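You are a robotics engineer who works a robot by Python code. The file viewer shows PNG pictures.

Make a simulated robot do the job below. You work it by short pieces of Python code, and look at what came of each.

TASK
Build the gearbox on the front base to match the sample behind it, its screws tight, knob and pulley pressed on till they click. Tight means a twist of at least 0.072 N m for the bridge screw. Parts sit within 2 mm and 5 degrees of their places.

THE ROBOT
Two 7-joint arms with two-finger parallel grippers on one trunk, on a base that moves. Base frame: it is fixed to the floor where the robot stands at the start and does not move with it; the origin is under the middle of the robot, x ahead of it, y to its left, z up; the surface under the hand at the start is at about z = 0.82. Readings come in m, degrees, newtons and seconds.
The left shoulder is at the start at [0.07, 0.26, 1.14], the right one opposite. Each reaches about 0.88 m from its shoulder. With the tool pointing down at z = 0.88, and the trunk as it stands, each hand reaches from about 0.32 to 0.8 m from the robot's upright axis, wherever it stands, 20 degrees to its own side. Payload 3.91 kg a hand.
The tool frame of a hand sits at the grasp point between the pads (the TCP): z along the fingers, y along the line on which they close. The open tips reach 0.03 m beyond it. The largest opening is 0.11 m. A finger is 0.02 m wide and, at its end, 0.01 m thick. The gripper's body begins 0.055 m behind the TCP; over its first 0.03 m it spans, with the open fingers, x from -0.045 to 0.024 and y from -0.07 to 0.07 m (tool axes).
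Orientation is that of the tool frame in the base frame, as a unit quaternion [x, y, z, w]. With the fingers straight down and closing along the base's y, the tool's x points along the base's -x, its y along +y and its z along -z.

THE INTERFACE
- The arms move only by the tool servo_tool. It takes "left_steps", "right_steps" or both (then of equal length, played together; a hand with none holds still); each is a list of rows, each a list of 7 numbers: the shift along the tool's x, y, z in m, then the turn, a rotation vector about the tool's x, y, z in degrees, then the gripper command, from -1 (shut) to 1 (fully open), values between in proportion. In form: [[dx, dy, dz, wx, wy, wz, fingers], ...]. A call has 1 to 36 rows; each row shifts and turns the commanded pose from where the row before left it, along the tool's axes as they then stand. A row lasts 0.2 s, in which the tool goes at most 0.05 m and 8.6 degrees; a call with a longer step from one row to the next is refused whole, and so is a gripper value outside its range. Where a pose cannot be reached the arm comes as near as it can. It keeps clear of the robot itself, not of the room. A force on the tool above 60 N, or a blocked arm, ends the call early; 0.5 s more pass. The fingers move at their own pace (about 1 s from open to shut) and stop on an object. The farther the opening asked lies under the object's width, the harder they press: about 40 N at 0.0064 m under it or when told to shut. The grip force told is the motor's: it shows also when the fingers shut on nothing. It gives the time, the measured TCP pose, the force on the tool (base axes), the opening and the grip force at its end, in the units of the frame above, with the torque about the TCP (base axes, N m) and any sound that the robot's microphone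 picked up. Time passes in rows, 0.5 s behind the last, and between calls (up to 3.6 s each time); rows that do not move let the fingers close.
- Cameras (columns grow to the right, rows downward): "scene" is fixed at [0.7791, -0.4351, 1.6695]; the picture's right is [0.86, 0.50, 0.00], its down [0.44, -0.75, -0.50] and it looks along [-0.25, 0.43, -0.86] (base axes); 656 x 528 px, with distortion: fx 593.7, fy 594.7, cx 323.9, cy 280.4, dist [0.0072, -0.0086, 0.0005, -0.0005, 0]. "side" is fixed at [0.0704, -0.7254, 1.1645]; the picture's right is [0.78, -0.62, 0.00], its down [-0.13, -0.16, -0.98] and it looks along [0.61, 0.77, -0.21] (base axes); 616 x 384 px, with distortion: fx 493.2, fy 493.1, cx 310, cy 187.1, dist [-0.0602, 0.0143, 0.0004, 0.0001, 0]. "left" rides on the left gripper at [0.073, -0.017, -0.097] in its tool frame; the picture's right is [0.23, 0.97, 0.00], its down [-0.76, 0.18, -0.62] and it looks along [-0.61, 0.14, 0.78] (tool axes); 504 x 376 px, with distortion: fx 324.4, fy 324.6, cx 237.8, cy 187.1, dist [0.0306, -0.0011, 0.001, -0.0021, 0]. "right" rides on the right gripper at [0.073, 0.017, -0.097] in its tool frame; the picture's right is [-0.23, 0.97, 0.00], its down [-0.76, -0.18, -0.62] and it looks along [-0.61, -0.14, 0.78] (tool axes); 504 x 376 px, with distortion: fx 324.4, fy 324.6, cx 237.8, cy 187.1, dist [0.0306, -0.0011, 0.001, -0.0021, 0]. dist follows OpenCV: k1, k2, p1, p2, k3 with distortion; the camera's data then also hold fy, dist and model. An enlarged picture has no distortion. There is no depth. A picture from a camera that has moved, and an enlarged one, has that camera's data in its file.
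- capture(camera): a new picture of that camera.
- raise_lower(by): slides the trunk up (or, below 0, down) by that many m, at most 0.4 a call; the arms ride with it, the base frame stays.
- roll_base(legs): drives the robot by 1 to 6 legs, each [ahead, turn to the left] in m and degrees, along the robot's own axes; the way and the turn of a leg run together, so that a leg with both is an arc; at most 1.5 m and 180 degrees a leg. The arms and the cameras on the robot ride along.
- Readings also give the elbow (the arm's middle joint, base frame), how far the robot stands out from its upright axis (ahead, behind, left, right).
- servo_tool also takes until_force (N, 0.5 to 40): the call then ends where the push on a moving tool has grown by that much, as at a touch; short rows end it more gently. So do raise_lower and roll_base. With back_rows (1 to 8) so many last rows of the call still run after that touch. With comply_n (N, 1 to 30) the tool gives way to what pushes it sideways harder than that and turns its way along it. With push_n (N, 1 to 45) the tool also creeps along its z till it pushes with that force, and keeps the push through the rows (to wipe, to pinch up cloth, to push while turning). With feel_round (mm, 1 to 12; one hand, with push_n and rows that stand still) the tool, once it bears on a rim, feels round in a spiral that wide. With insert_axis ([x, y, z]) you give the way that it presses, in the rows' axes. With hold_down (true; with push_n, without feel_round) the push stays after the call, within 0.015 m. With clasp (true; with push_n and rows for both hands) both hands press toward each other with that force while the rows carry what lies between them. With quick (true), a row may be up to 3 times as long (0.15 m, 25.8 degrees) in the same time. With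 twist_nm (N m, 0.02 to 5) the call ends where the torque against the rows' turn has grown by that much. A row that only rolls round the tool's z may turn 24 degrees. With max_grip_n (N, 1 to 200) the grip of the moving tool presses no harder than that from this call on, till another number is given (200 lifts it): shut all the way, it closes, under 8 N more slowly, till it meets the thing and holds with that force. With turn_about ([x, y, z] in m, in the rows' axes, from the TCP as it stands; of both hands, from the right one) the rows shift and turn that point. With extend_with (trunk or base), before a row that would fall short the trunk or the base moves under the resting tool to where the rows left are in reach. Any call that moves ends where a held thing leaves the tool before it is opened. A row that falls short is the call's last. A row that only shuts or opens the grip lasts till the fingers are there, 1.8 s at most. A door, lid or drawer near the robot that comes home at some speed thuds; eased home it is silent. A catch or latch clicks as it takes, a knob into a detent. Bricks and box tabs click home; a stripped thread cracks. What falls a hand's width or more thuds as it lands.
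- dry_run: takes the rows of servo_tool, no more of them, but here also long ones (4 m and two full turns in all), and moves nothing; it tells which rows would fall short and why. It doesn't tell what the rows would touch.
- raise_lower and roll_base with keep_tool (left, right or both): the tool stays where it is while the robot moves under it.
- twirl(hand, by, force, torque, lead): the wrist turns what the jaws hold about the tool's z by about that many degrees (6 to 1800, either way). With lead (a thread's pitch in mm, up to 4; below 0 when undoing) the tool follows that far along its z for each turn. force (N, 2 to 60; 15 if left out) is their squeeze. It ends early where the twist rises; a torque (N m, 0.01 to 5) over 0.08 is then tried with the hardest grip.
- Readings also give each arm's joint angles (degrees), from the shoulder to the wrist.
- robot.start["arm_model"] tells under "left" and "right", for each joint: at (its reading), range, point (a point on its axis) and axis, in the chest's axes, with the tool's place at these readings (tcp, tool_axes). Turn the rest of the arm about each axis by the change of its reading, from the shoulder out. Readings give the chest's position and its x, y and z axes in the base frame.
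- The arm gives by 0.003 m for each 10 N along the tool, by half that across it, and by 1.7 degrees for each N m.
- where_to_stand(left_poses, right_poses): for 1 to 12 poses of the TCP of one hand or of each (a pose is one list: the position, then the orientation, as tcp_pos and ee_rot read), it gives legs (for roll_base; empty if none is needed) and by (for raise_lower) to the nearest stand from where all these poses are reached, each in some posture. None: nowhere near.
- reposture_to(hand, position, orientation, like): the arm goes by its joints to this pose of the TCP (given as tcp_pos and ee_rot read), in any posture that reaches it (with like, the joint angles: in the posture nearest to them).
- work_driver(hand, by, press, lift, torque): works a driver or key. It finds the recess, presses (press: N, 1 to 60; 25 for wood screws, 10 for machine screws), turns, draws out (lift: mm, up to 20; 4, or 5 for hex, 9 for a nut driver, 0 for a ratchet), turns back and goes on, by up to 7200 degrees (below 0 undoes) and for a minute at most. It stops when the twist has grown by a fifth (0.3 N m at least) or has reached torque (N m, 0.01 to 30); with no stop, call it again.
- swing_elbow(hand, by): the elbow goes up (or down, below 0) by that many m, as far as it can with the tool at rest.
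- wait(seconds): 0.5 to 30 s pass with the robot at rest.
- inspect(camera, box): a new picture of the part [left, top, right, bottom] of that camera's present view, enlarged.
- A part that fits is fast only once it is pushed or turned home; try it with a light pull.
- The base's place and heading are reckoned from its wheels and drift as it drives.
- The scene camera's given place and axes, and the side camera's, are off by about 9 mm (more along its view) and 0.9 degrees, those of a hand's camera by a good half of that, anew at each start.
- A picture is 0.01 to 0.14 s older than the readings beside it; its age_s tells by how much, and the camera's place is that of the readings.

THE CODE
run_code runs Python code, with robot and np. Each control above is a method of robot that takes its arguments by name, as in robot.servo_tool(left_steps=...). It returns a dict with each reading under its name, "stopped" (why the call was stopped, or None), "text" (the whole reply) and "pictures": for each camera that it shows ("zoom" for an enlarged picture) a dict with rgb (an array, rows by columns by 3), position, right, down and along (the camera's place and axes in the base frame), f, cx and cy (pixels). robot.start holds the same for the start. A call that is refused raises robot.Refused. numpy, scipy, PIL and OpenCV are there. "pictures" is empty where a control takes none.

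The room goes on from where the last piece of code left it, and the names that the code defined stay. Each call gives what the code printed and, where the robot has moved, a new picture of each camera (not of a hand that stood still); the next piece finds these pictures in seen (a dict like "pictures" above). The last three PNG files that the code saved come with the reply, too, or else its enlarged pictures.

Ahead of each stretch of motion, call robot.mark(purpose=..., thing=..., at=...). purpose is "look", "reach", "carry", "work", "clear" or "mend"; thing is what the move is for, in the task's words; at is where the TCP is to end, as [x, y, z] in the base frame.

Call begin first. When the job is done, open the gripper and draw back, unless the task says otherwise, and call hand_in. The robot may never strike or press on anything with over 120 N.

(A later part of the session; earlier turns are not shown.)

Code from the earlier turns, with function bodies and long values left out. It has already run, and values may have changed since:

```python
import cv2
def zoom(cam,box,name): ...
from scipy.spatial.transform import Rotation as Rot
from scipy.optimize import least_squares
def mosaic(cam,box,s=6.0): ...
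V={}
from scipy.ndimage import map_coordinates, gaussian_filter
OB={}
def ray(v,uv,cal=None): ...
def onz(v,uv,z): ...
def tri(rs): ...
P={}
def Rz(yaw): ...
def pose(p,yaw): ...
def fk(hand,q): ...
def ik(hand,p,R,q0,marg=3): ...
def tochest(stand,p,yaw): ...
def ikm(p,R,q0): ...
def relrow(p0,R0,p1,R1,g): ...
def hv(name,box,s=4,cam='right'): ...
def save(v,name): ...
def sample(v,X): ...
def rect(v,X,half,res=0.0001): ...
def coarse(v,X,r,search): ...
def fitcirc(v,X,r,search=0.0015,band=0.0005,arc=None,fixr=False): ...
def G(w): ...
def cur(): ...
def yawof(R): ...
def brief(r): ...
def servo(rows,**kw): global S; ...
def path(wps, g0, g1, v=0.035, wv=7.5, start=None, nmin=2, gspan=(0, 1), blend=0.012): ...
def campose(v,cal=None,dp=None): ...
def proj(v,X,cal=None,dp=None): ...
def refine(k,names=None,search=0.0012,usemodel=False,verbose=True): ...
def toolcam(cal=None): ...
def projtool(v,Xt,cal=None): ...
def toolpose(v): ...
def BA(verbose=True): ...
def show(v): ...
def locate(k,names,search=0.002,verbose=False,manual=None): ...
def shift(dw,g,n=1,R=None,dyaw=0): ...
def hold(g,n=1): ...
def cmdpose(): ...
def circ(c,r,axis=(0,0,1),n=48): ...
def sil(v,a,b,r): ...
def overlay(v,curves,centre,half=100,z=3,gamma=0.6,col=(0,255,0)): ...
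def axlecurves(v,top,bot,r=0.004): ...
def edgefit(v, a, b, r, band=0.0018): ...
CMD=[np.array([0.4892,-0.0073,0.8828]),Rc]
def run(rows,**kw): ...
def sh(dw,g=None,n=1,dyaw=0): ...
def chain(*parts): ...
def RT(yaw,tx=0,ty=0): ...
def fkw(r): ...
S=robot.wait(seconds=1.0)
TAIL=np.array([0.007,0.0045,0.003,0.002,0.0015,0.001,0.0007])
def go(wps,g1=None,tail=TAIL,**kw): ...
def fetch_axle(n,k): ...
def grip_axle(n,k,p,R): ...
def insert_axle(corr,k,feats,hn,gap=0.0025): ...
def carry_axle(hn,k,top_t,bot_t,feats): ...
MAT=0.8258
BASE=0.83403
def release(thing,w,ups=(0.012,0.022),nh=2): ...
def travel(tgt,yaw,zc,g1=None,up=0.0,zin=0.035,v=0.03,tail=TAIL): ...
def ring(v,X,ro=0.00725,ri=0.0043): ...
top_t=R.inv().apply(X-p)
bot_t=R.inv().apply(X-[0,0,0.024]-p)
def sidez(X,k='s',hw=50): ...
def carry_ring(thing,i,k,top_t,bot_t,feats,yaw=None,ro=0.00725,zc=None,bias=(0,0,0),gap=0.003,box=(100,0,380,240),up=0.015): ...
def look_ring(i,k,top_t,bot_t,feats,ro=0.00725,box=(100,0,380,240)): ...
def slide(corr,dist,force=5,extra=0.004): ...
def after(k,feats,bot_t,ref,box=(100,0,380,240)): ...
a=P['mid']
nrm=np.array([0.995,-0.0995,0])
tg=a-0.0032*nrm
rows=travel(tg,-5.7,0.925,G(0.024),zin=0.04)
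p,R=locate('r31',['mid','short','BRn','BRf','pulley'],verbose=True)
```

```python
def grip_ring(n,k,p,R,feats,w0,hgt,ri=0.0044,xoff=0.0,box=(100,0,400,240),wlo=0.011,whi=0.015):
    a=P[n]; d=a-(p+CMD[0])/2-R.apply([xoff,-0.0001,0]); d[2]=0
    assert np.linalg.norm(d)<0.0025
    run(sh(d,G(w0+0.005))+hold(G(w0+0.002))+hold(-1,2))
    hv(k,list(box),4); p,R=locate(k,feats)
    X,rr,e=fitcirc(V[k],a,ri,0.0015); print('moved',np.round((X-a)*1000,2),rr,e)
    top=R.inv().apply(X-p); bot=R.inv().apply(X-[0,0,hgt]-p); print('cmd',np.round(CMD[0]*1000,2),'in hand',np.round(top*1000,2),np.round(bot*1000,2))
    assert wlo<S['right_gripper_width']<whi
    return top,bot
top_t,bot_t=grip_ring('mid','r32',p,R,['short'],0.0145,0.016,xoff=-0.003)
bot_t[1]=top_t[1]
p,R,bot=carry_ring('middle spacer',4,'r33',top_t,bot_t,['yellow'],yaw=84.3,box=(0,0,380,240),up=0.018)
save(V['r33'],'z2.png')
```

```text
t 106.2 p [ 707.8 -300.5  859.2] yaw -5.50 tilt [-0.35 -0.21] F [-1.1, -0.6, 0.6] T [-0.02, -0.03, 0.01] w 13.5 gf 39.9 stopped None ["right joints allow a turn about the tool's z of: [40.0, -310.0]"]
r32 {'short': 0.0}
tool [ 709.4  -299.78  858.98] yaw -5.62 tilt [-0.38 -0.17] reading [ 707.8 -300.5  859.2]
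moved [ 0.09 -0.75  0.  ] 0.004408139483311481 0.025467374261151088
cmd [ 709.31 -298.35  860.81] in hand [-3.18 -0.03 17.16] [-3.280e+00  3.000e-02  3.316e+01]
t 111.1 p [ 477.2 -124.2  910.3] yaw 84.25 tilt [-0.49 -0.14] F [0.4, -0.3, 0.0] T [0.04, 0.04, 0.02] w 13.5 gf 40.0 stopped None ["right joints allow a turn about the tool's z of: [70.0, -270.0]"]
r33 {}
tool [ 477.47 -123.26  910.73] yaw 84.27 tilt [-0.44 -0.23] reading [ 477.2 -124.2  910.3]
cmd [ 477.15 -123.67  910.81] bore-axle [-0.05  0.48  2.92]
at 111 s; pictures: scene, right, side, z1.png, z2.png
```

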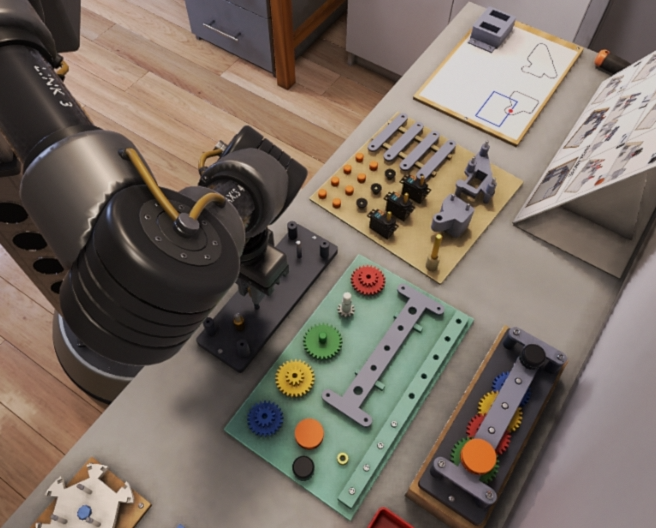

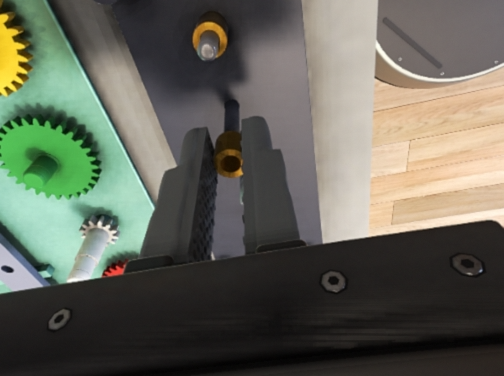

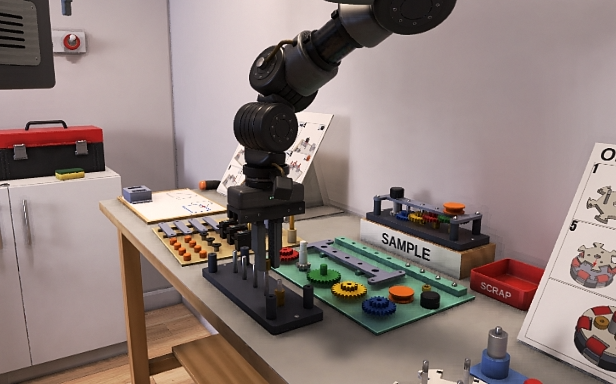

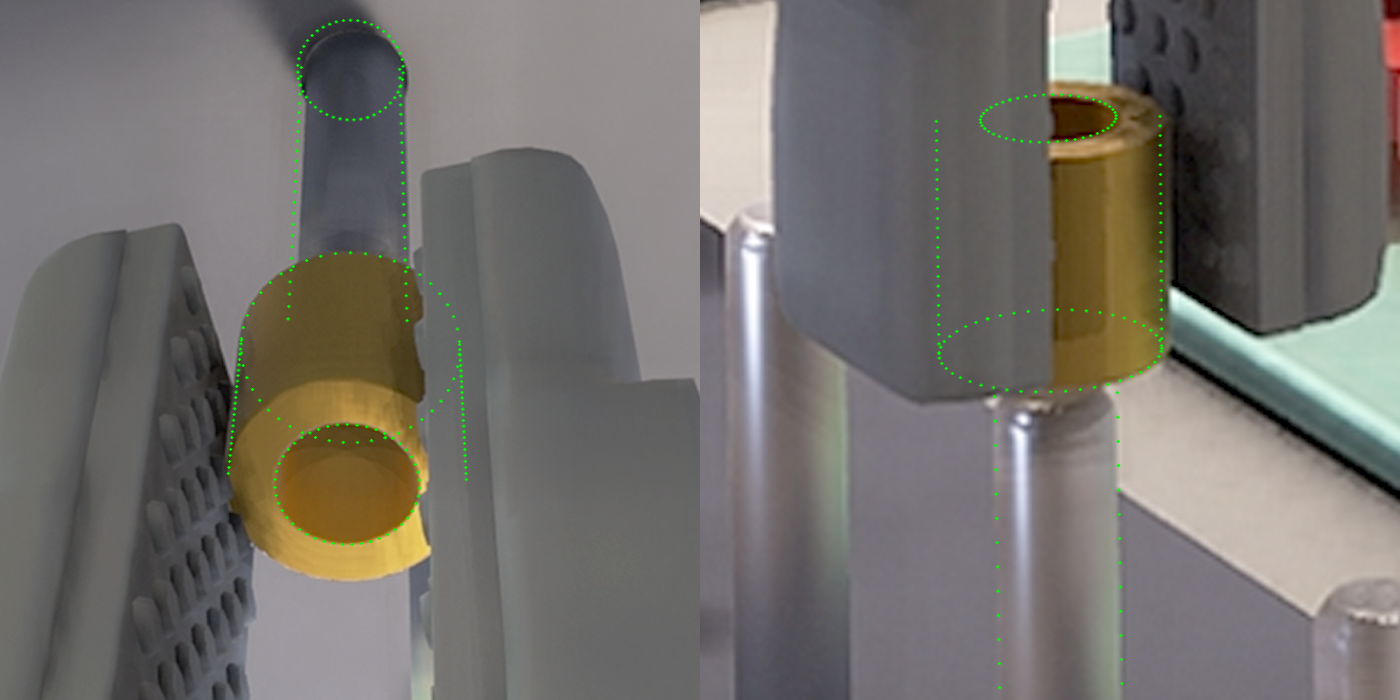

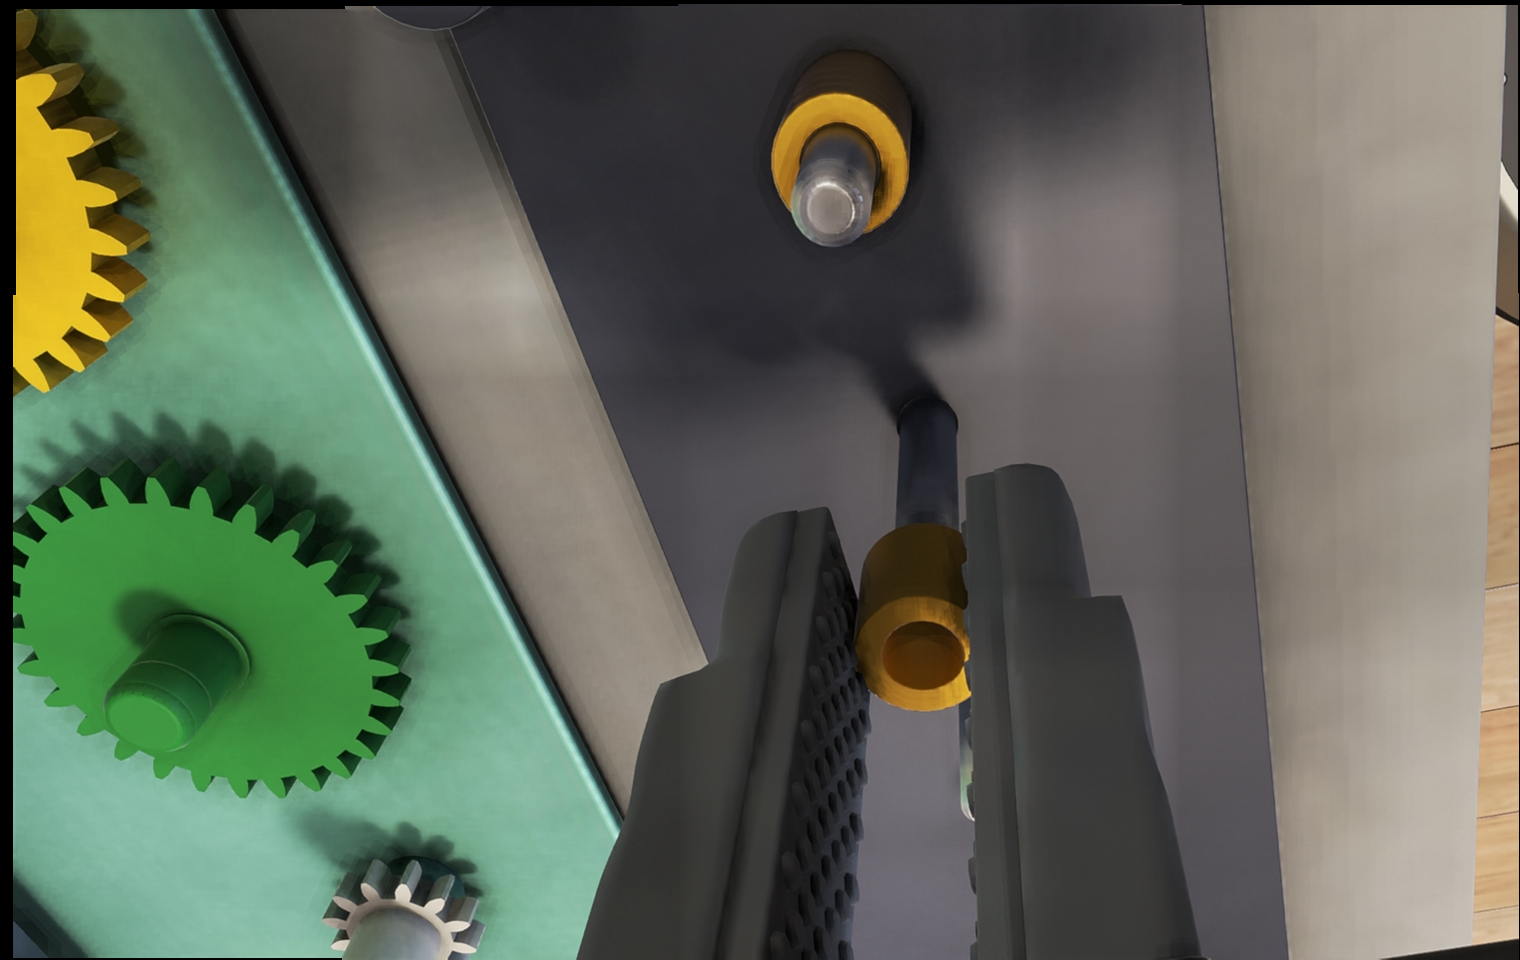

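```python
v=V['r33']; v.pop('dp',None); h4=proj(v,P['H4'])+[2,4.5]; print(proj(v,P['T5']))
p,R=locate('r33',[],manual={'T5':(832,208),'H4':tuple(h4)})
e=p+R.apply(bot_t)-P['T4']; print(np.round(e*1000,2))
assert np.linalg.norm(e[:2])<0.0015
r=slide(-0.8*e[:2],e[2]+0.0406)
p,R,d=after('r34',[],bot_t,P['H4'],box=(150,0,330,200)); save(sidez(P['H4']+[0,0,0.02]),'z1.png')
```

```text
[824.23066643 197.97166386]
r33 {'T5': 0.8, 'H4': 1.3}
tool [ 477.68 -124.51  911.35] yaw 84.37 tilt [-0.52 -0.15] reading [ 477.2 -124.2  910.3]
[ 0.1  -0.72  3.55]
t 115.0 p [ 476.7 -124.5  868.1] yaw 84.25 tilt [-0.49 -0.14] F [0.5, -0.1, 0.1] T [-0.02, -0.01, 0.01] w 13.5 gf 40.0 stopped stopped in row 17 (right hand): the force on the tool changed by as much as was asked; the commanded pose now lies on the row's line, as far along as the tool got ["right joints allow a turn about the tool's z of: [80.0, -260.0]", "stopped in row 17 (right hand): the force on the tool changed by as much as was asked; the commanded pose now lies on the row's line, as far along as the tool got"]
r34 {}
tool [ 477.99 -123.38  867.79] yaw 84.30 tilt [-0.4  -0.19] reading [ 476.7 -124.5  868.1]
cmd [ 477.07 -123.09  868.1 ] bottom-seat [0.49 0.38 0.59]
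at 115 s; pictures: scene, right, side, z1.png
```

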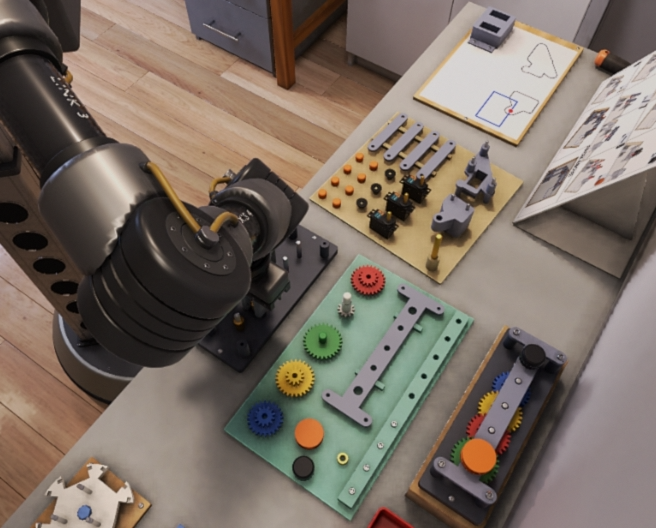

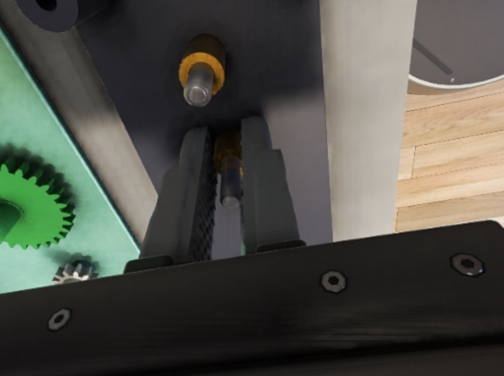

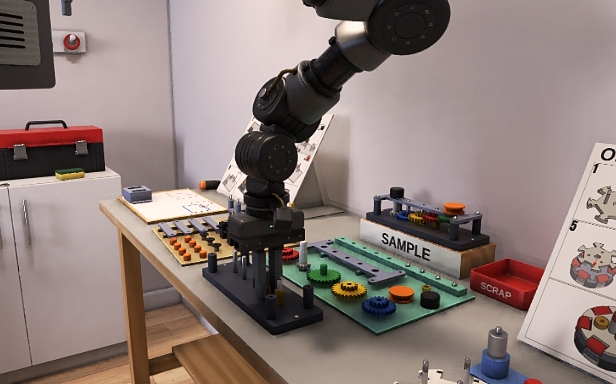

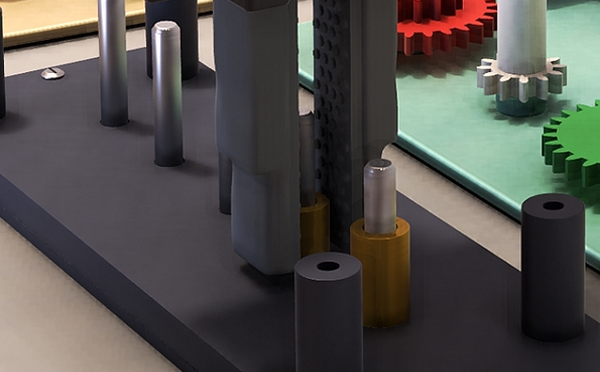

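```python
def pnp(k,sp=0.0005,sr=0.0015):
    v=V[k]; nn=[n for n in OB[k] if n in P]; X=np.array([P[n] for n in nn]).reshape(-1,3); uv=np.array([OB[k][n] for n in nn]).reshape(-1,2)
    def res(d): return np.concatenate([((proj(v,X,None,d)-uv)/0.3).ravel(),d/np.array([sp]*3+[sr]*3)])
    s=least_squares(res,np.zeros(6),x_scale=0.001); C=np.linalg.inv(s.jac.T@s.jac)
    return s.x,np.sqrt(np.diag(C))
for k in ['r15','r16','r19','r20','r25','r27','r28','r6','r11']:
    d,sd_=pnp(k,0.003,0.01); print(k,len(OB[k]),np.round(d[:3]*1000,2),np.round(np.degrees(d[3:]),2),'+-',np.round(sd_[:3]*1000,2),np.round(np.degrees(sd_[3:]),2))
```

```text
r15 5 [ 1.14 -0.29  0.64] [-0.09 -0.03 -0.  ] +- [0.11 0.06 0.2 ] [0.1  0.08 0.04]
r16 5 [ 1.13 -0.2   0.45] [ 0.   -0.08 -0.01] +- [0.11 0.06 0.2 ] [0.1  0.08 0.04]
r19 4 [ 0.82 -0.43 -0.75] [ 0.07 -0.05 -0.  ] +- [0.1  0.1  0.18] [0.13 0.09 0.04]
r20 3 [-1.15  0.22  0.23] [-0.06  0.03 -0.03] +- [0.27 0.38 0.49] [0.47 0.23 0.18]
r25 3 [-0.42 -0.22 -0.24] [ 0.04 -0.07  0.12] +- [0.05 0.05 0.09] [0.06 0.08 0.04]
r27 5 [-0.41 -0.11  0.11] [-0.   -0.   -0.05] +- [0.04 0.04 0.06] [0.06 0.07 0.03]
r28 4 [-0.32 -0.13 -0.36] [-0.09  0.02 -0.12] +- [0.05 0.04 0.07] [0.07 0.08 0.03]
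r6 3 [ 0.66 -0.75  0.4 ] [-0.09  0.01 -0.04] +- [0.16 0.33 0.11] [0.28 0.15 0.09]
r11 3 [-0.48  0.07  0.44] [-0.01  0.05 -0.08] +- [0.19 0.42 0.41] [0.48 0.18 0.08]
at 115 s; pictures: none, as the robot has not moved
```

```python
def travel(tgt,yaw,zc,g1=None,up=0.0,zin=0.035,v=0.03,tail=TAIL,level=False):
    c=CMD[0].copy(); tgt=np.array(tgt,float); R0=CMD[1]
    dy=(yaw-yawof(R0)+180)%360-180 if yaw is not None else 0
    Rb=Rz(yawof(R0)) if level else R0
    Ry=lambda f: Rot.from_euler('z',dy*f,degrees=True)*Rb
    u=(tgt-c)[:2]; L=np.linalg.norm(u); u/=L; e=min(0.03,L/3)
    w=[]
    if up: w.append((c+[0,0,up],R0))
    zt=min(tgt[2]+zin,zc-0.002)
    w+=[([c[0]+e*u[0]*.7,c[1]+e*u[1]*.7,zc],Ry(0.7*e/L)),([tgt[0]-e*u[0],tgt[1]-e*u[1],zc],Ry(1-e/L)),([tgt[0],tgt[1],zt],Ry(1)),(tgt,Ry(1))]
    return go(w,g1,tail=tail,v=v)
CMD[0]=np.array([0.4775,-0.1236,0.8677]); CMD[1]=RT(84.25,-0.42,-0.15)
release('middle spacer',0.022,ups=(0.014,0.031))
a=P['short']; tg=[a[0],a[1],MAT+0.002+0.03]
robot.mark(purpose='reach',thing='short spacer',at=[float(x) for x in tg])
# stop with the tips just over the rack's height first
run(travel([tg[0]-0.0005,tg[1],0.870],84.3,0.925,G(0.0205),zin=0.035,level=True))
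hv('r35',[60,0,400,240],4); p,R=locate('r35',['short','BRn','BRf','pulley'],verbose=True)
print('cmd',np.round(CMD[0]*1000,2),'in tool',np.round(R.inv().apply(a-p)*1000,2)); save(V['r35'],'z1.png')
```

```text
t 116.4 p [ 475.  -123.   913.9] yaw 84.25 tilt [-0.25 -0.07] F [-1.0, -0.5, 0.1] T [0.0, 0.0, 0.0] w 21.4 gf 0.0 stopped None ["right joints allow a turn about the tool's z of: [70.0, -270.0]"]
t 120.4 p [ 700.9 -261.2  869.8] yaw 84.25 tilt [0. 0.] F [0.1, -1.2, 0.2] T [-0.02, 0.03, 0.0] w 21.4 gf 0.1 stopped None ["right joints allow a turn about the tool's z of: [130.0, -230.0]"]
r35 short:ok d[ 0.48 -0.49] r7.25 e0.019; BRn:ok d[ 0.78 -0.89] r3.00 e0.023; BRf:ok d[ 0.54 -0.88] r2.93 e0.029; pulley:ok d[ 0.89 -0.69] r19.82 e0.002
r35 {'short': 0.6, 'BRn': 0.4, 'BRf': 0.4, 'pulley': 0.6}
tool [ 701.59 -261.32  870.11] yaw 84.23 tilt [0.06 0.11] reading [ 700.9 -261.2  869.8]
cmd [ 701.85 -262.07  870.  ] in tool [ 0.74 -0.8  36.35]
at 120 s; pictures: scene, right, side, z1.png
```

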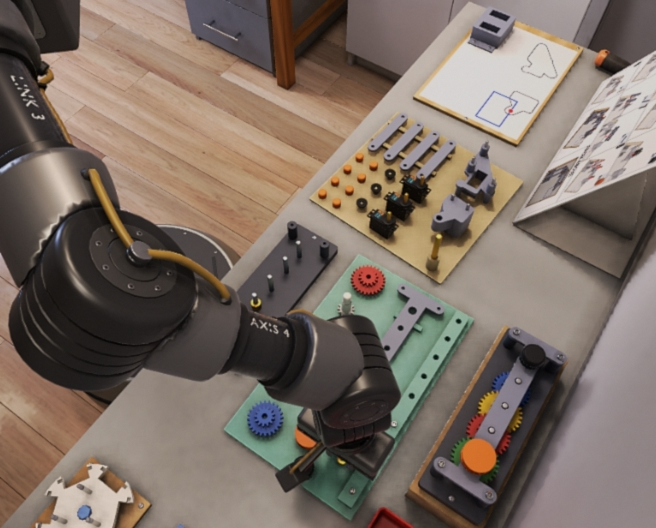

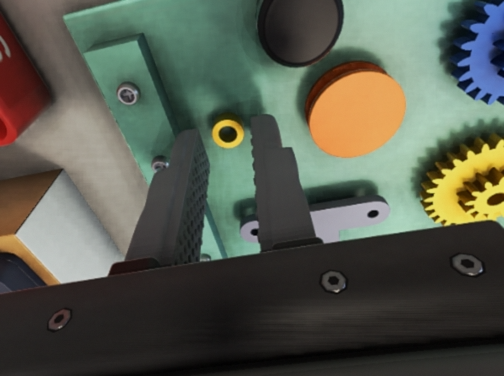

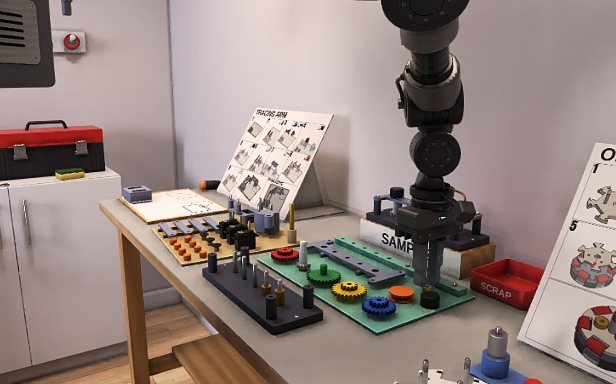

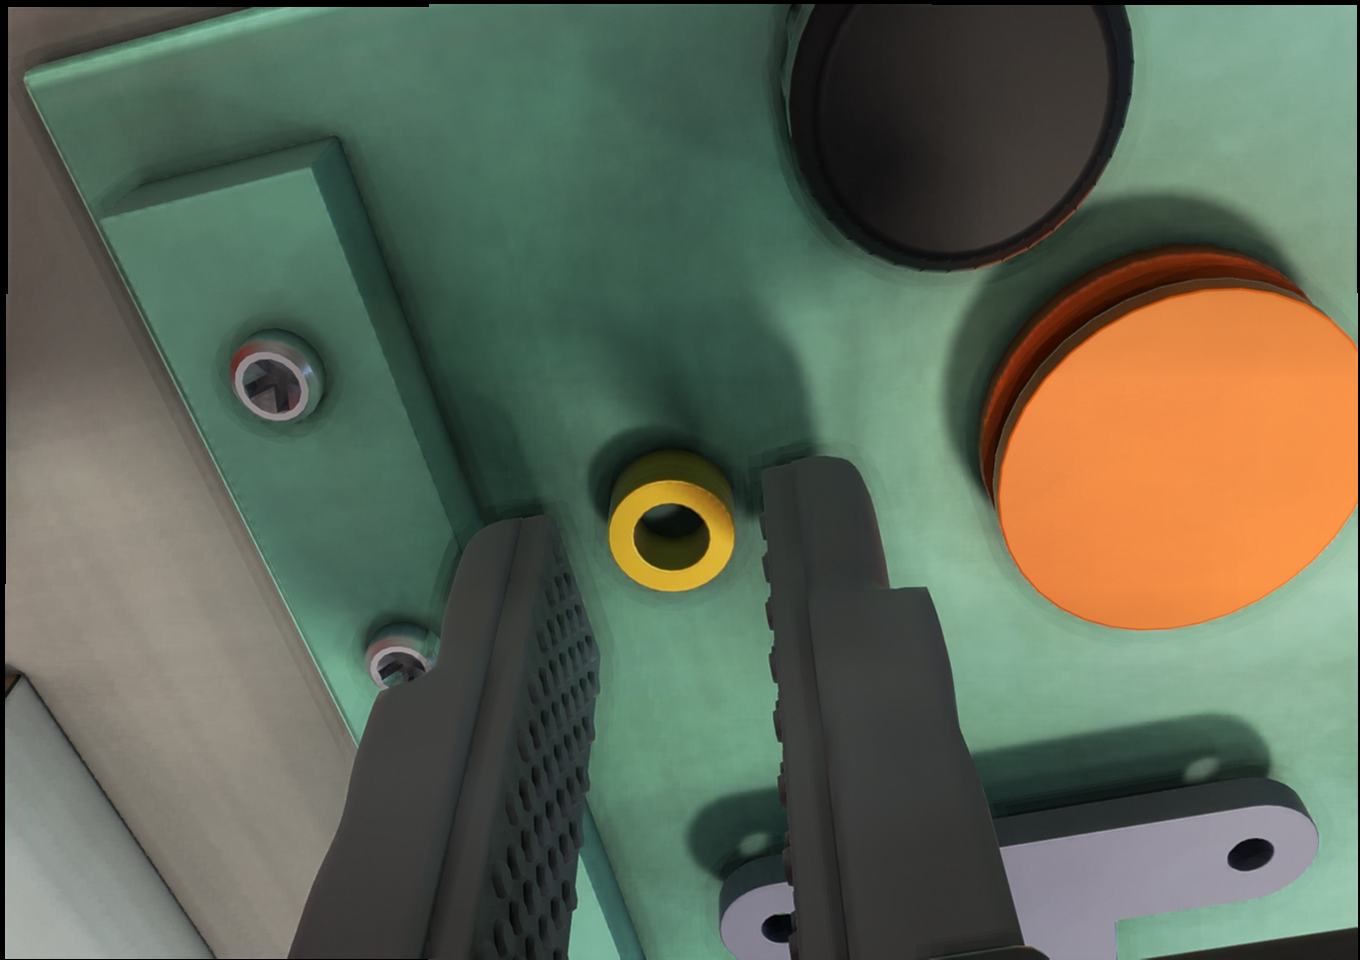

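```python
run(sh([0.0003,-0.0004,-0.008],None,2)+sh([0,0,-0.003])+sh([0,0,-0.001],G(0.018))+hold(G(0.016))+hold(-1,2))
hv('r36',[100,0,400,240],4); p,R=locate('r36',['BRn','BRf','pulley'])
X,rr,e=fitcirc(V['r36'],P['short'],0.0044,0.0015); print('moved',np.round((X-P['short'])*1000,2),rr,e)
top_t=R.inv().apply(X-p); bot_t=R.inv().apply(X-[0,0,0.008]-p); print('cmd',np.round(CMD[0]*1000,2),'in hand',np.round(top_t*1000,2),np.round(bot_t*1000,2))
assert 0.011<S['right_gripper_width']<0.015
CMD[0][2]=(CMD[0][2]+p[2])/2
p,R,bot=carry_ring('short spacer',3,'r37',top_t,bot_t,[],box=(100,0,340,200),up=0.018)
save(V['r37'],'z2.png'); print(proj(V['r37'],P['T4']))
```

```text
t 122.4 p [ 701.  -263.1  859.5] yaw 84.25 tilt [0. 0.] F [0.0, 0.8, 1.0] T [-0.02, -0.01, -0.02] w 13.5 gf 39.5 stopped None ["right joints allow a turn about the tool's z of: [130.0, -230.0]"]
r36 {'BRn': 0.3, 'pulley': 0.3}
tool [ 701.36 -262.84  858.35] yaw 84.14 tilt [-0.07  0.08] reading [ 701.  -263.1  859.5]
moved [-0.83  0.37  0.  ] 0.004434247999284612 0.024646890619313962
cmd [ 702.15 -262.47  858.  ] in hand [-1.11 -0.07 24.59] [-1.1  -0.08 32.59]
t 126.9 p [478.9 -85.8 909.8] yaw 84.32 tilt [0.17 0.15] F [0.2, -0.3, -0.3] T [0.04, 0.02, 0.01] w 13.5 gf 39.9 stopped None ["right joints allow a turn about the tool's z of: [60.0, -280.0]"]
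r37 {}
tool [479.52 -84.5  910.99] yaw 84.30 tilt [0.26 0.15] reading [478.9 -85.8 909.8]
cmd [481.26 -83.92 910.22] bore-axle [-1.6  -0.5   3.78]
[418.6422869  231.82695627]
at 127 s; pictures: scene, right, side, z1.png, z2.png
```

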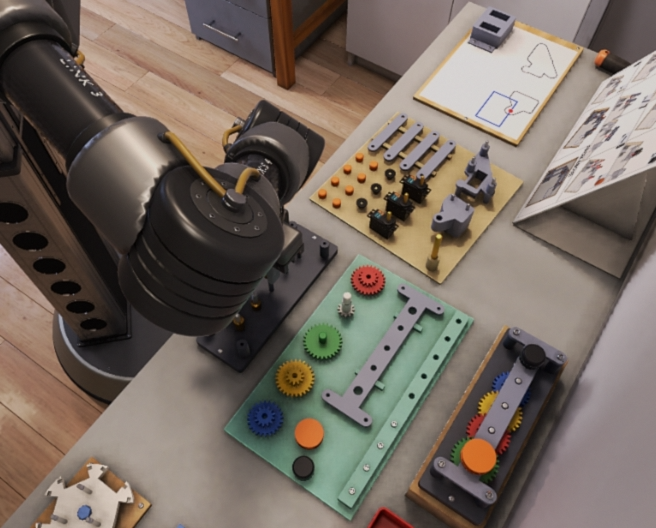

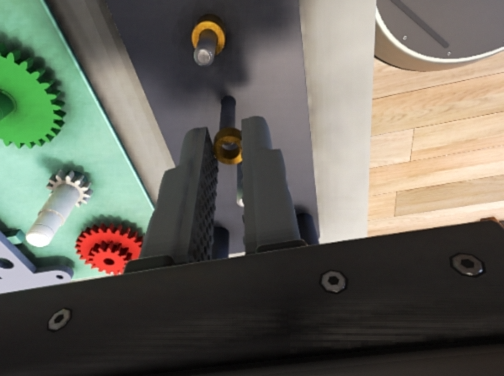

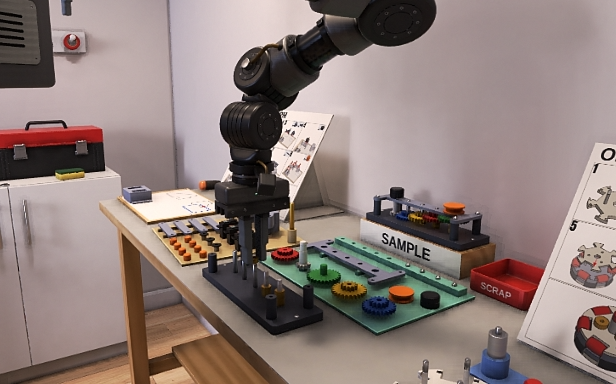

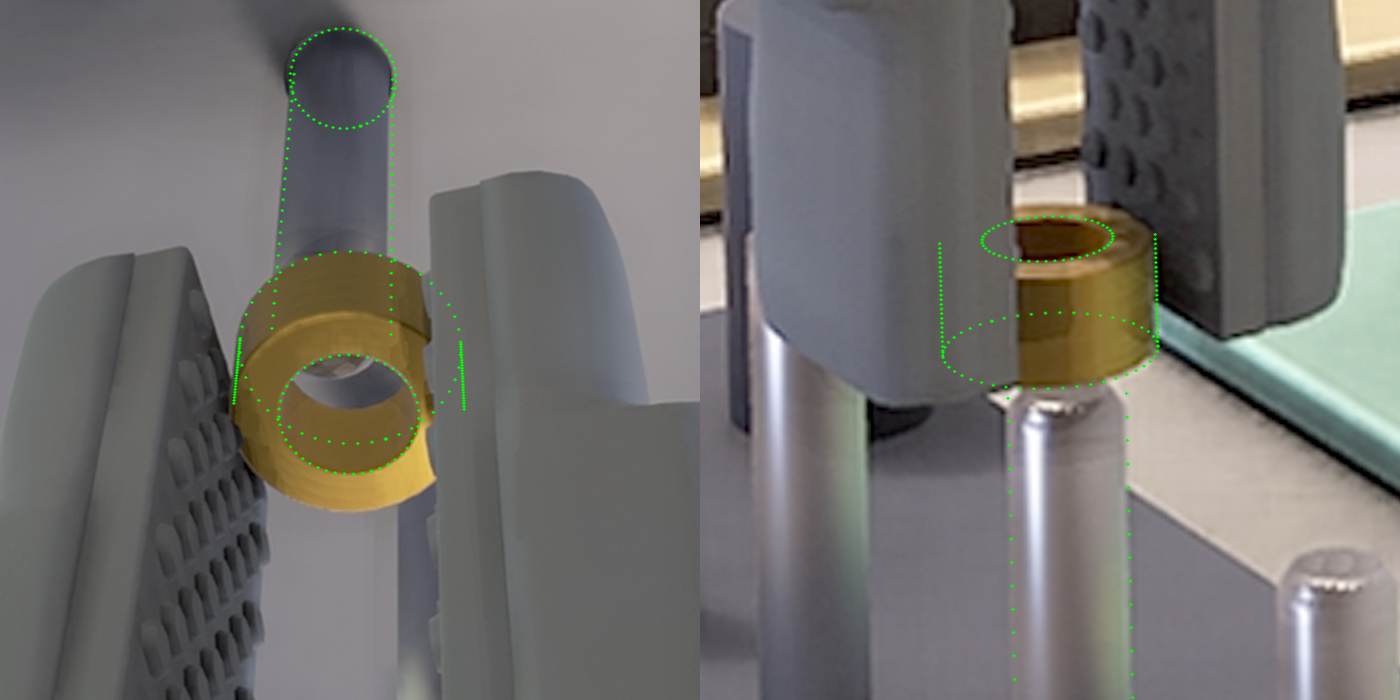

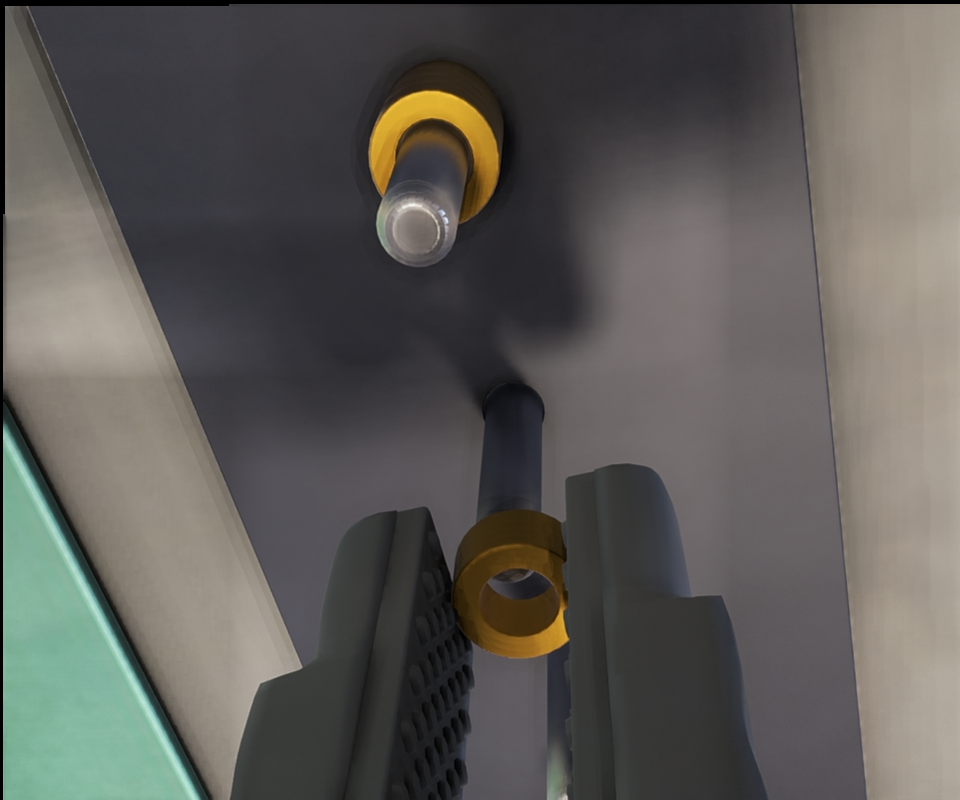

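```python
v=V['r37']; v.pop('dp',None); h3=proj(v,P['H3'])+[-1.3,0.5]
p,R=locate('r37',[],manual={'T4':(416,228),'H3':tuple(h3)})
e=p+R.apply(bot_t)-P['T3']; print(np.round(e*1000,2))
def slide(corr,dist,force=5,extra=0.004):
    rows=sh([corr[0],corr[1],-0.0008],-1)+sh([0,0,-0.0008],-1)+sh([0,0,-0.0044],-1,3)
    mid=dist-0.006-0.006; n=int(np.ceil(mid/0.005))
    rows+=sh([0,0,-mid],-1,n)+sh([0,0,-0.004],-1,2)+sh([0,0,-0.002-extra],-1,5)
    return run(rows,until_force=force)
r=slide(-0.8*e[:2],e[2]+0.0406)
p,R,d=after('r38',[],bot_t,P['H3'],box=(150,0,330,200)); save(sidez(P['H3']+[0,0,0.02]),'z1.png')
```

```text
r37 {'T4': 0.6, 'H3': 1.2}
tool [479.5  -83.92 910.37] yaw 84.31 tilt [0.24 0.02] reading [478.9 -85.8 909.8]
[-1.62  0.01  3.15]
t 131.2 p [481.2 -84.5 866.3] yaw 84.32 tilt [0.17 0.15] F [-0.2, -0.2, 0.9] T [0.01, 0.02, 0.0] w 13.5 gf 39.9 stopped stopped in row 19 (right hand): the force on the tool changed by as much as was asked; the commanded pose now lies on the row's line, as far along as the tool got ["right joints allow a turn about the tool's z of: [70.0, -270.0]", "stopped in row 19 (right hand): the force on the tool changed by as much as was asked; the commanded pose now lies on the row's line, as far along as the tool got"]
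r38 {}
tool [482.37 -83.43 866.82] yaw 84.13 tilt [0.23 0.18] reading [481.2 -84.5 866.3]
cmd [482.56 -83.93 866.3 ] bottom-seat [1.25 0.6  0.2 ]
at 131 s; pictures: scene, right, side, z1.png
```

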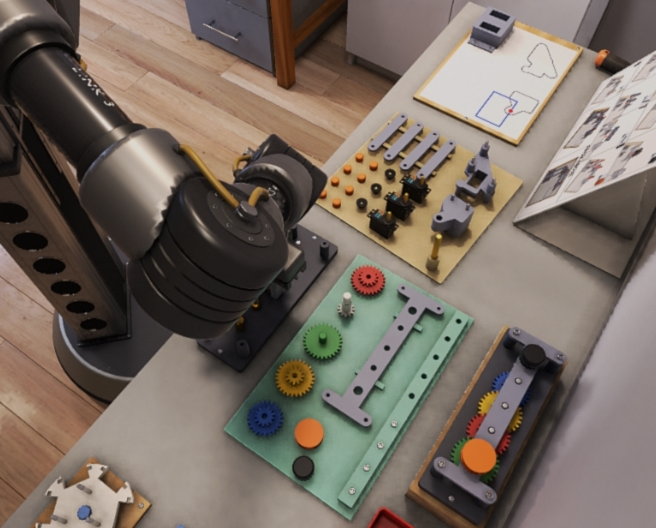

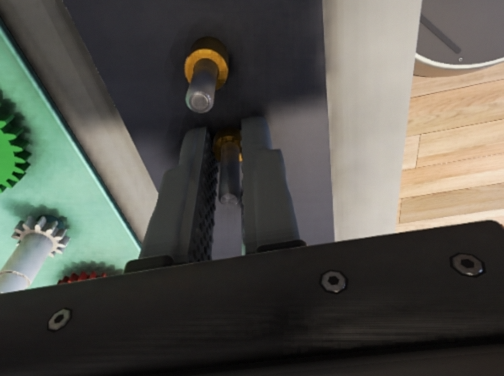

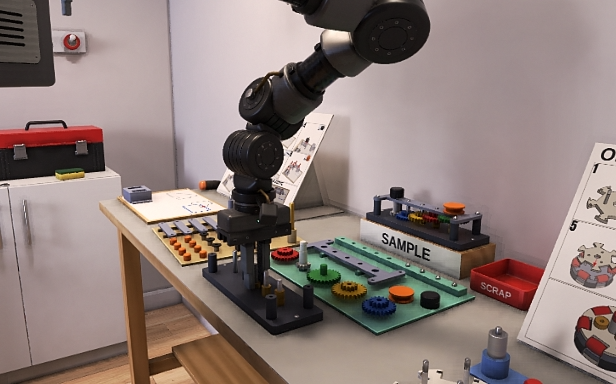

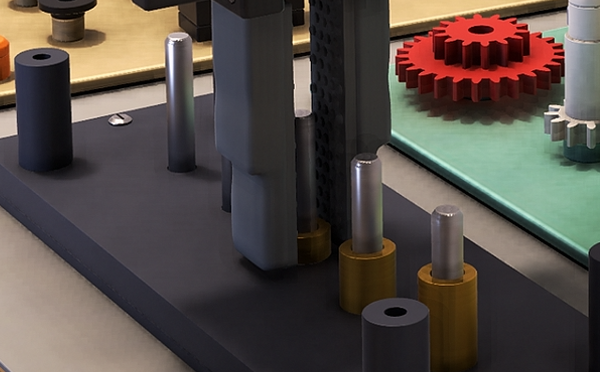

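```python
def polar(v,c,r0,r1,nth=1440,res=0.00005):
    th=np.arange(nth)*2*np.pi/nth; rs=np.arange(r0,r1,res)
    Gd=np.array(c)+np.stack([rs[:,None]*np.cos(th),rs[:,None]*np.sin(th),0*rs[:,None]*th],-1)
    return sample(v,Gd)
ims=[rect(V['right0'],P['blue'],0.03,0.0001),rect(V['right0'],P['blue']-[0,0,0.008],0.03,0.0001)]
save(np.hstack(ims).astype(np.uint8),'z1.png')
V['sg']=mosaic('side',[265,232,405,325],6); v=V['sg']
cur_=[]
for n,N in(('blue',24),('yellow',28),('red',26)):
    c=P[n]; cur_+=[circ(c,0.014),circ(c-[0,0,0.008],(N+2)/1000),circ(c-[0,0,0.016],(N+2)/1000)]
c=P['green']; cur_+=[circ(c,0.006),circ([c[0],c[1],0.8394],0.032),circ([c[0],c[1],0.8314],0.032)]
c=P['white']; cur_+=[circ(c,0.006),circ([c[0],c[1],0.8394],0.014),circ([c[0],c[1],0.8314],0.014)]
save(overlay(v,cur_,(420,280),420,2,0.8,(255,0,255))[280:1400],'z2.png')
```

```text
at 131 s; pictures: z1.png, z2.png
```

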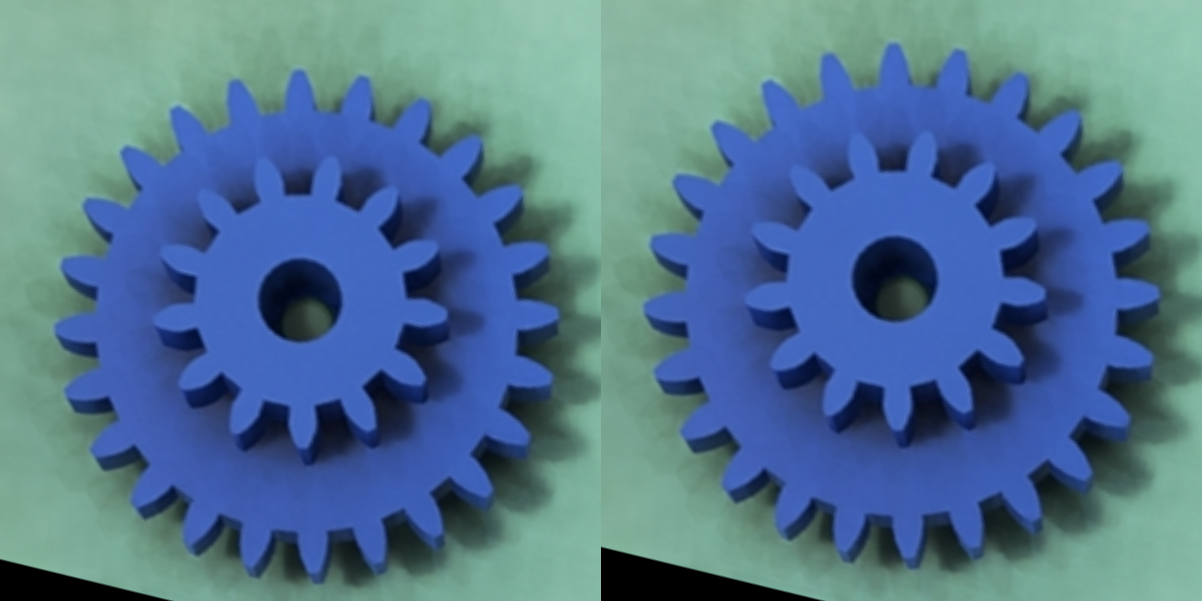

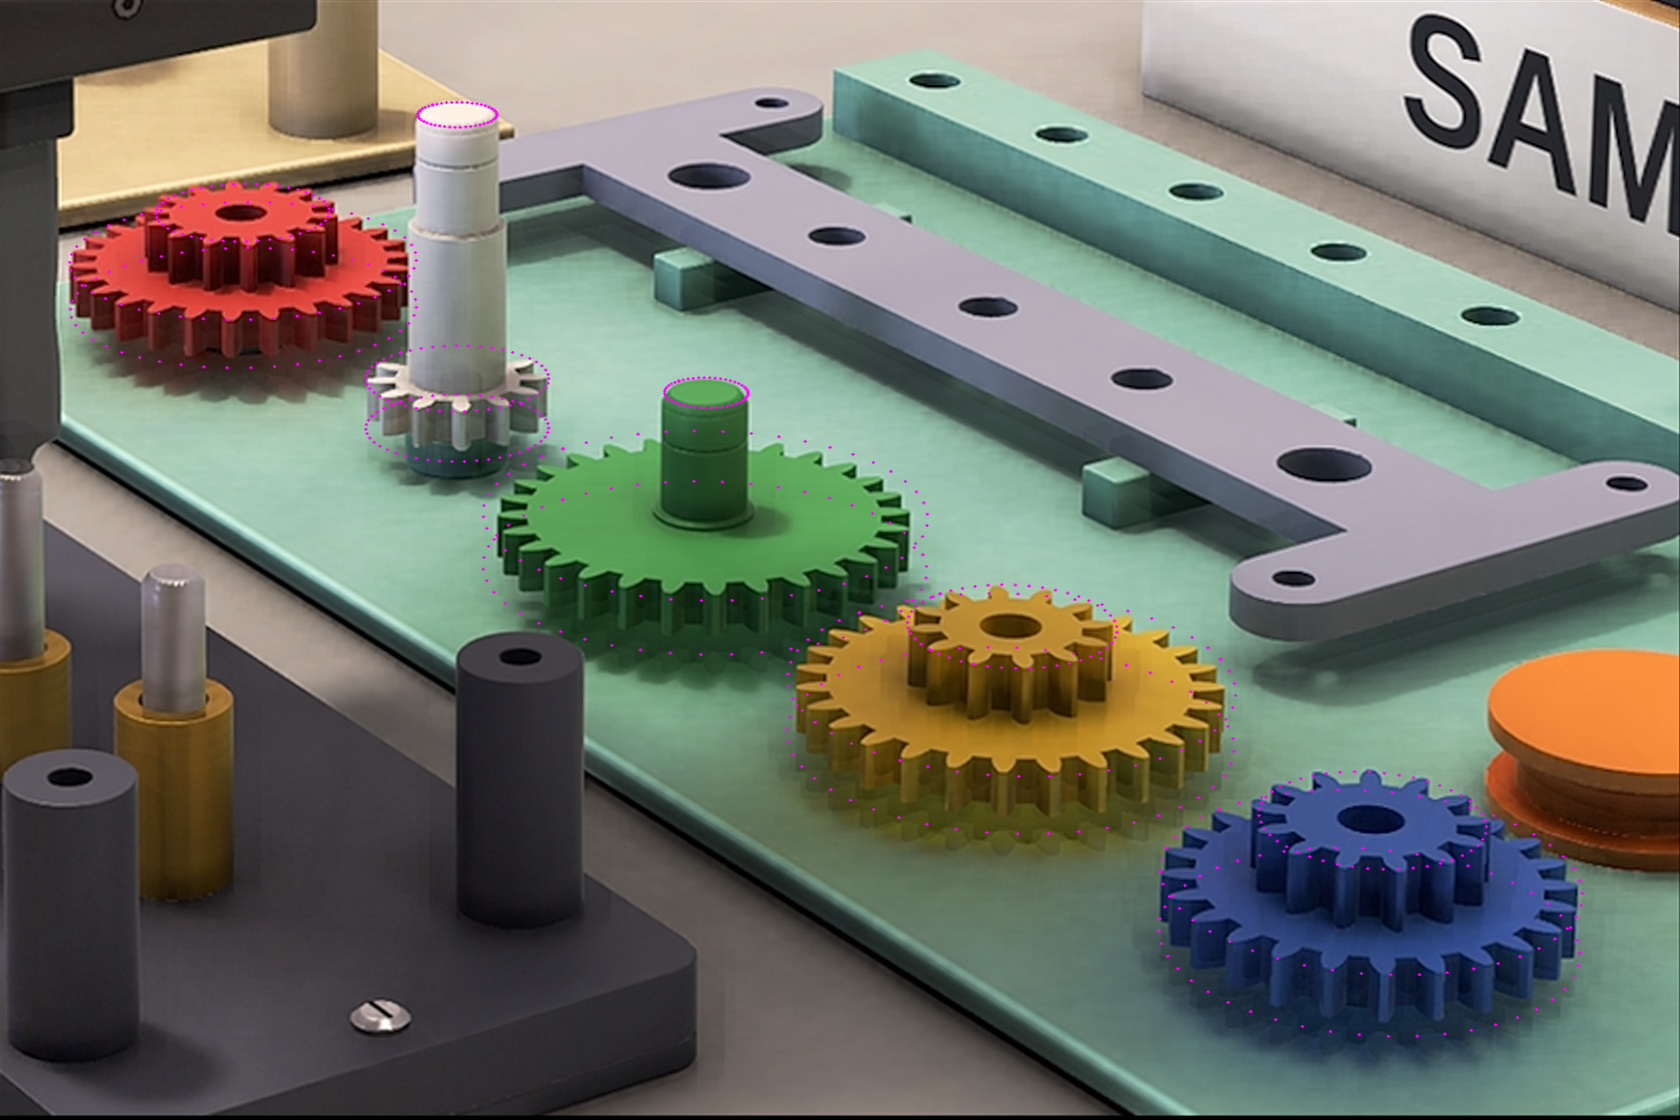

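```python
from scipy.optimize import minimize
def outline(N,bl=0.00035,nr=7):
    rp=N/1000; rb=rp*np.cos(np.radians(20)); rs=np.linspace(rp-0.0018,rp+0.0016,nr)
    inv=lambda a:np.tan(a)-a
    hw=lambda r:(np.pi/2*0.002-bl)/2/rp+inv(np.radians(20))-inv(np.arccos(np.minimum(rb/r,1)))
    pts=[];nr_=[]
    for k in range(N):
        for s in(1,-1):
            a=2*np.pi*k/N+s*hw(rs); a2=2*np.pi*k/N+s*hw(rs+1e-5)
            q=np.stack([rs*np.cos(a),rs*np.sin(a)],1); t=np.stack([(rs+1e-5)*np.cos(a2),(rs+1e-5)*np.sin(a2)],1)-q
            t/=np.linalg.norm(t,axis=1)[:,None]; pts.append(q); nr_.append(s*np.stack([-t[:,1],t[:,0]],1))
    return np.concatenate(pts),np.concatenate(nr_)
def gpts(c,N,ph,R=None,**kw):
    q,n=outline(N,**kw); M=Rot.from_euler('z',ph,degrees=True).as_matrix()[:,:2]
    if R is not None: M=R@M
    return np.array(c)+q@M.T,n@M.T
def gscore(v,c,N,ph,mask=None,d=0.00018,**kw):
    X,n=gpts(c,N,ph,**kw)
    if 'blur' not in v: v['blur']=cv2.GaussianBlur(np.sqrt(v['rgb'].astype(np.float32)),(0,0),0.8)
    f=lambda Y:np.stack([map_coordinates(v['blur'][...,k],proj(v,Y)[:,::-1].T,order=1,mode='nearest') for k in range(3)],1)
    g=np.linalg.norm(f(X-d*n)-f(X+d*n),axis=1)
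    if mask is not None: g=g*mask(X)
    return np.sqrt(g+0.05).mean()
def gfit(v,c,N,ph=None,fit='xy',mask=None,**kw):
    c=np.array(c,float)
    phs=np.arange(0,360/N,360/N/40) if ph is None else ph+np.linspace(-1,1,15)*60/N
    ph=phs[np.argmax([gscore(v,c,N,p_,mask,**kw) for p_ in phs])]
    A={'xy':np.array([[1,0,0],[0,1,0]]),'z':np.array([[0,0,1]]),'':np.zeros((0,3))}[fit]*0.001
    f=lambda x:-gscore(v,c+x[1:]@A,N,ph+x[0]*57.3/N,mask,**kw)
    n=1+len(A); s=minimize(f,np.zeros(n),method='Nelder-Mead',options=dict(initial_simplex=np.vstack([np.zeros(n),0.2*np.eye(n)]),xatol=0.005,fatol=1e-5))
    return c+s.x[1:]@A,(ph+s.x[0]*57.3/N)%(360/N),-s.fun
for n in('white','blue','yellow','red','green'):
    for z,Ns in(((0.84737,range(11,16)) if n in('blue','yellow','red') else (None,None)),(0.8384,range(11,15) if n=='white' else range(23,31))):
        if z is None: continue
        res=[(N,)+gfit(V['scene0'],[P[n][0],P[n][1],z],N,fit='z') for N in Ns]
        b=max(res,key=lambda t:t[3]); print(n,b[0],np.round(b[1]*1000,2),'phase %.2f'%b[2],[round(t[3],2) for t in res])
```

```text
white 12 [602.13 -58.94 839.06] phase 24.74 [np.float64(1.29), np.float64(1.49), np.float64(0.88), np.float64(0.81)]
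blue 13 [ 581.38 -265.9   847.26] phase 14.96 [np.float64(0.75), np.float64(0.86), np.float64(1.89), np.float64(1.24), np.float64(0.76)]
blue 24 [ 581.38 -265.9   839.29] phase 1.70 [np.float64(1.07), np.float64(1.73), np.float64(0.89), np.float64(0.94), np.float64(0.58), np.float64(0.52), np.float64(0.46), np.float64(0.42)]
yellow 12 [ 588.68 -194.24  847.33] phase 24.18 [np.float64(0.89), np.float64(1.94), np.float64(1.3), np.float64(0.76), np.float64(0.68)]
yellow 27 [ 588.68 -194.24  839.39] phase 10.84 [np.float64(0.4), np.float64(0.57), np.float64(0.81), np.float64(1.48), np.float64(2.03), np.float64(1.08), np.float64(0.87), np.float64(0.75)]
red 14 [608.92   4.7  847.36] phase 7.07 [np.float64(0.55), np.float64(0.66), np.float64(0.76), np.float64(1.58), np.float64(1.1)]
red 26 [608.92   4.7  839.38] phase 8.06 [np.float64(0.55), np.float64(0.95), np.float64(1.09), np.float64(1.5), np.float64(1.03), np.float64(0.93), np.float64(0.68), np.float64(0.54)]
green 28 [ 595.98 -123.54  839.35] phase 0.76 [np.float64(0.84), np.float64(0.69), np.float64(0.54), np.float64(0.77), np.float64(1.38), np.float64(1.71), np.float64(0.98), np.float64(0.74)]
at 131 s; pictures: none, as the robot has not moved
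```

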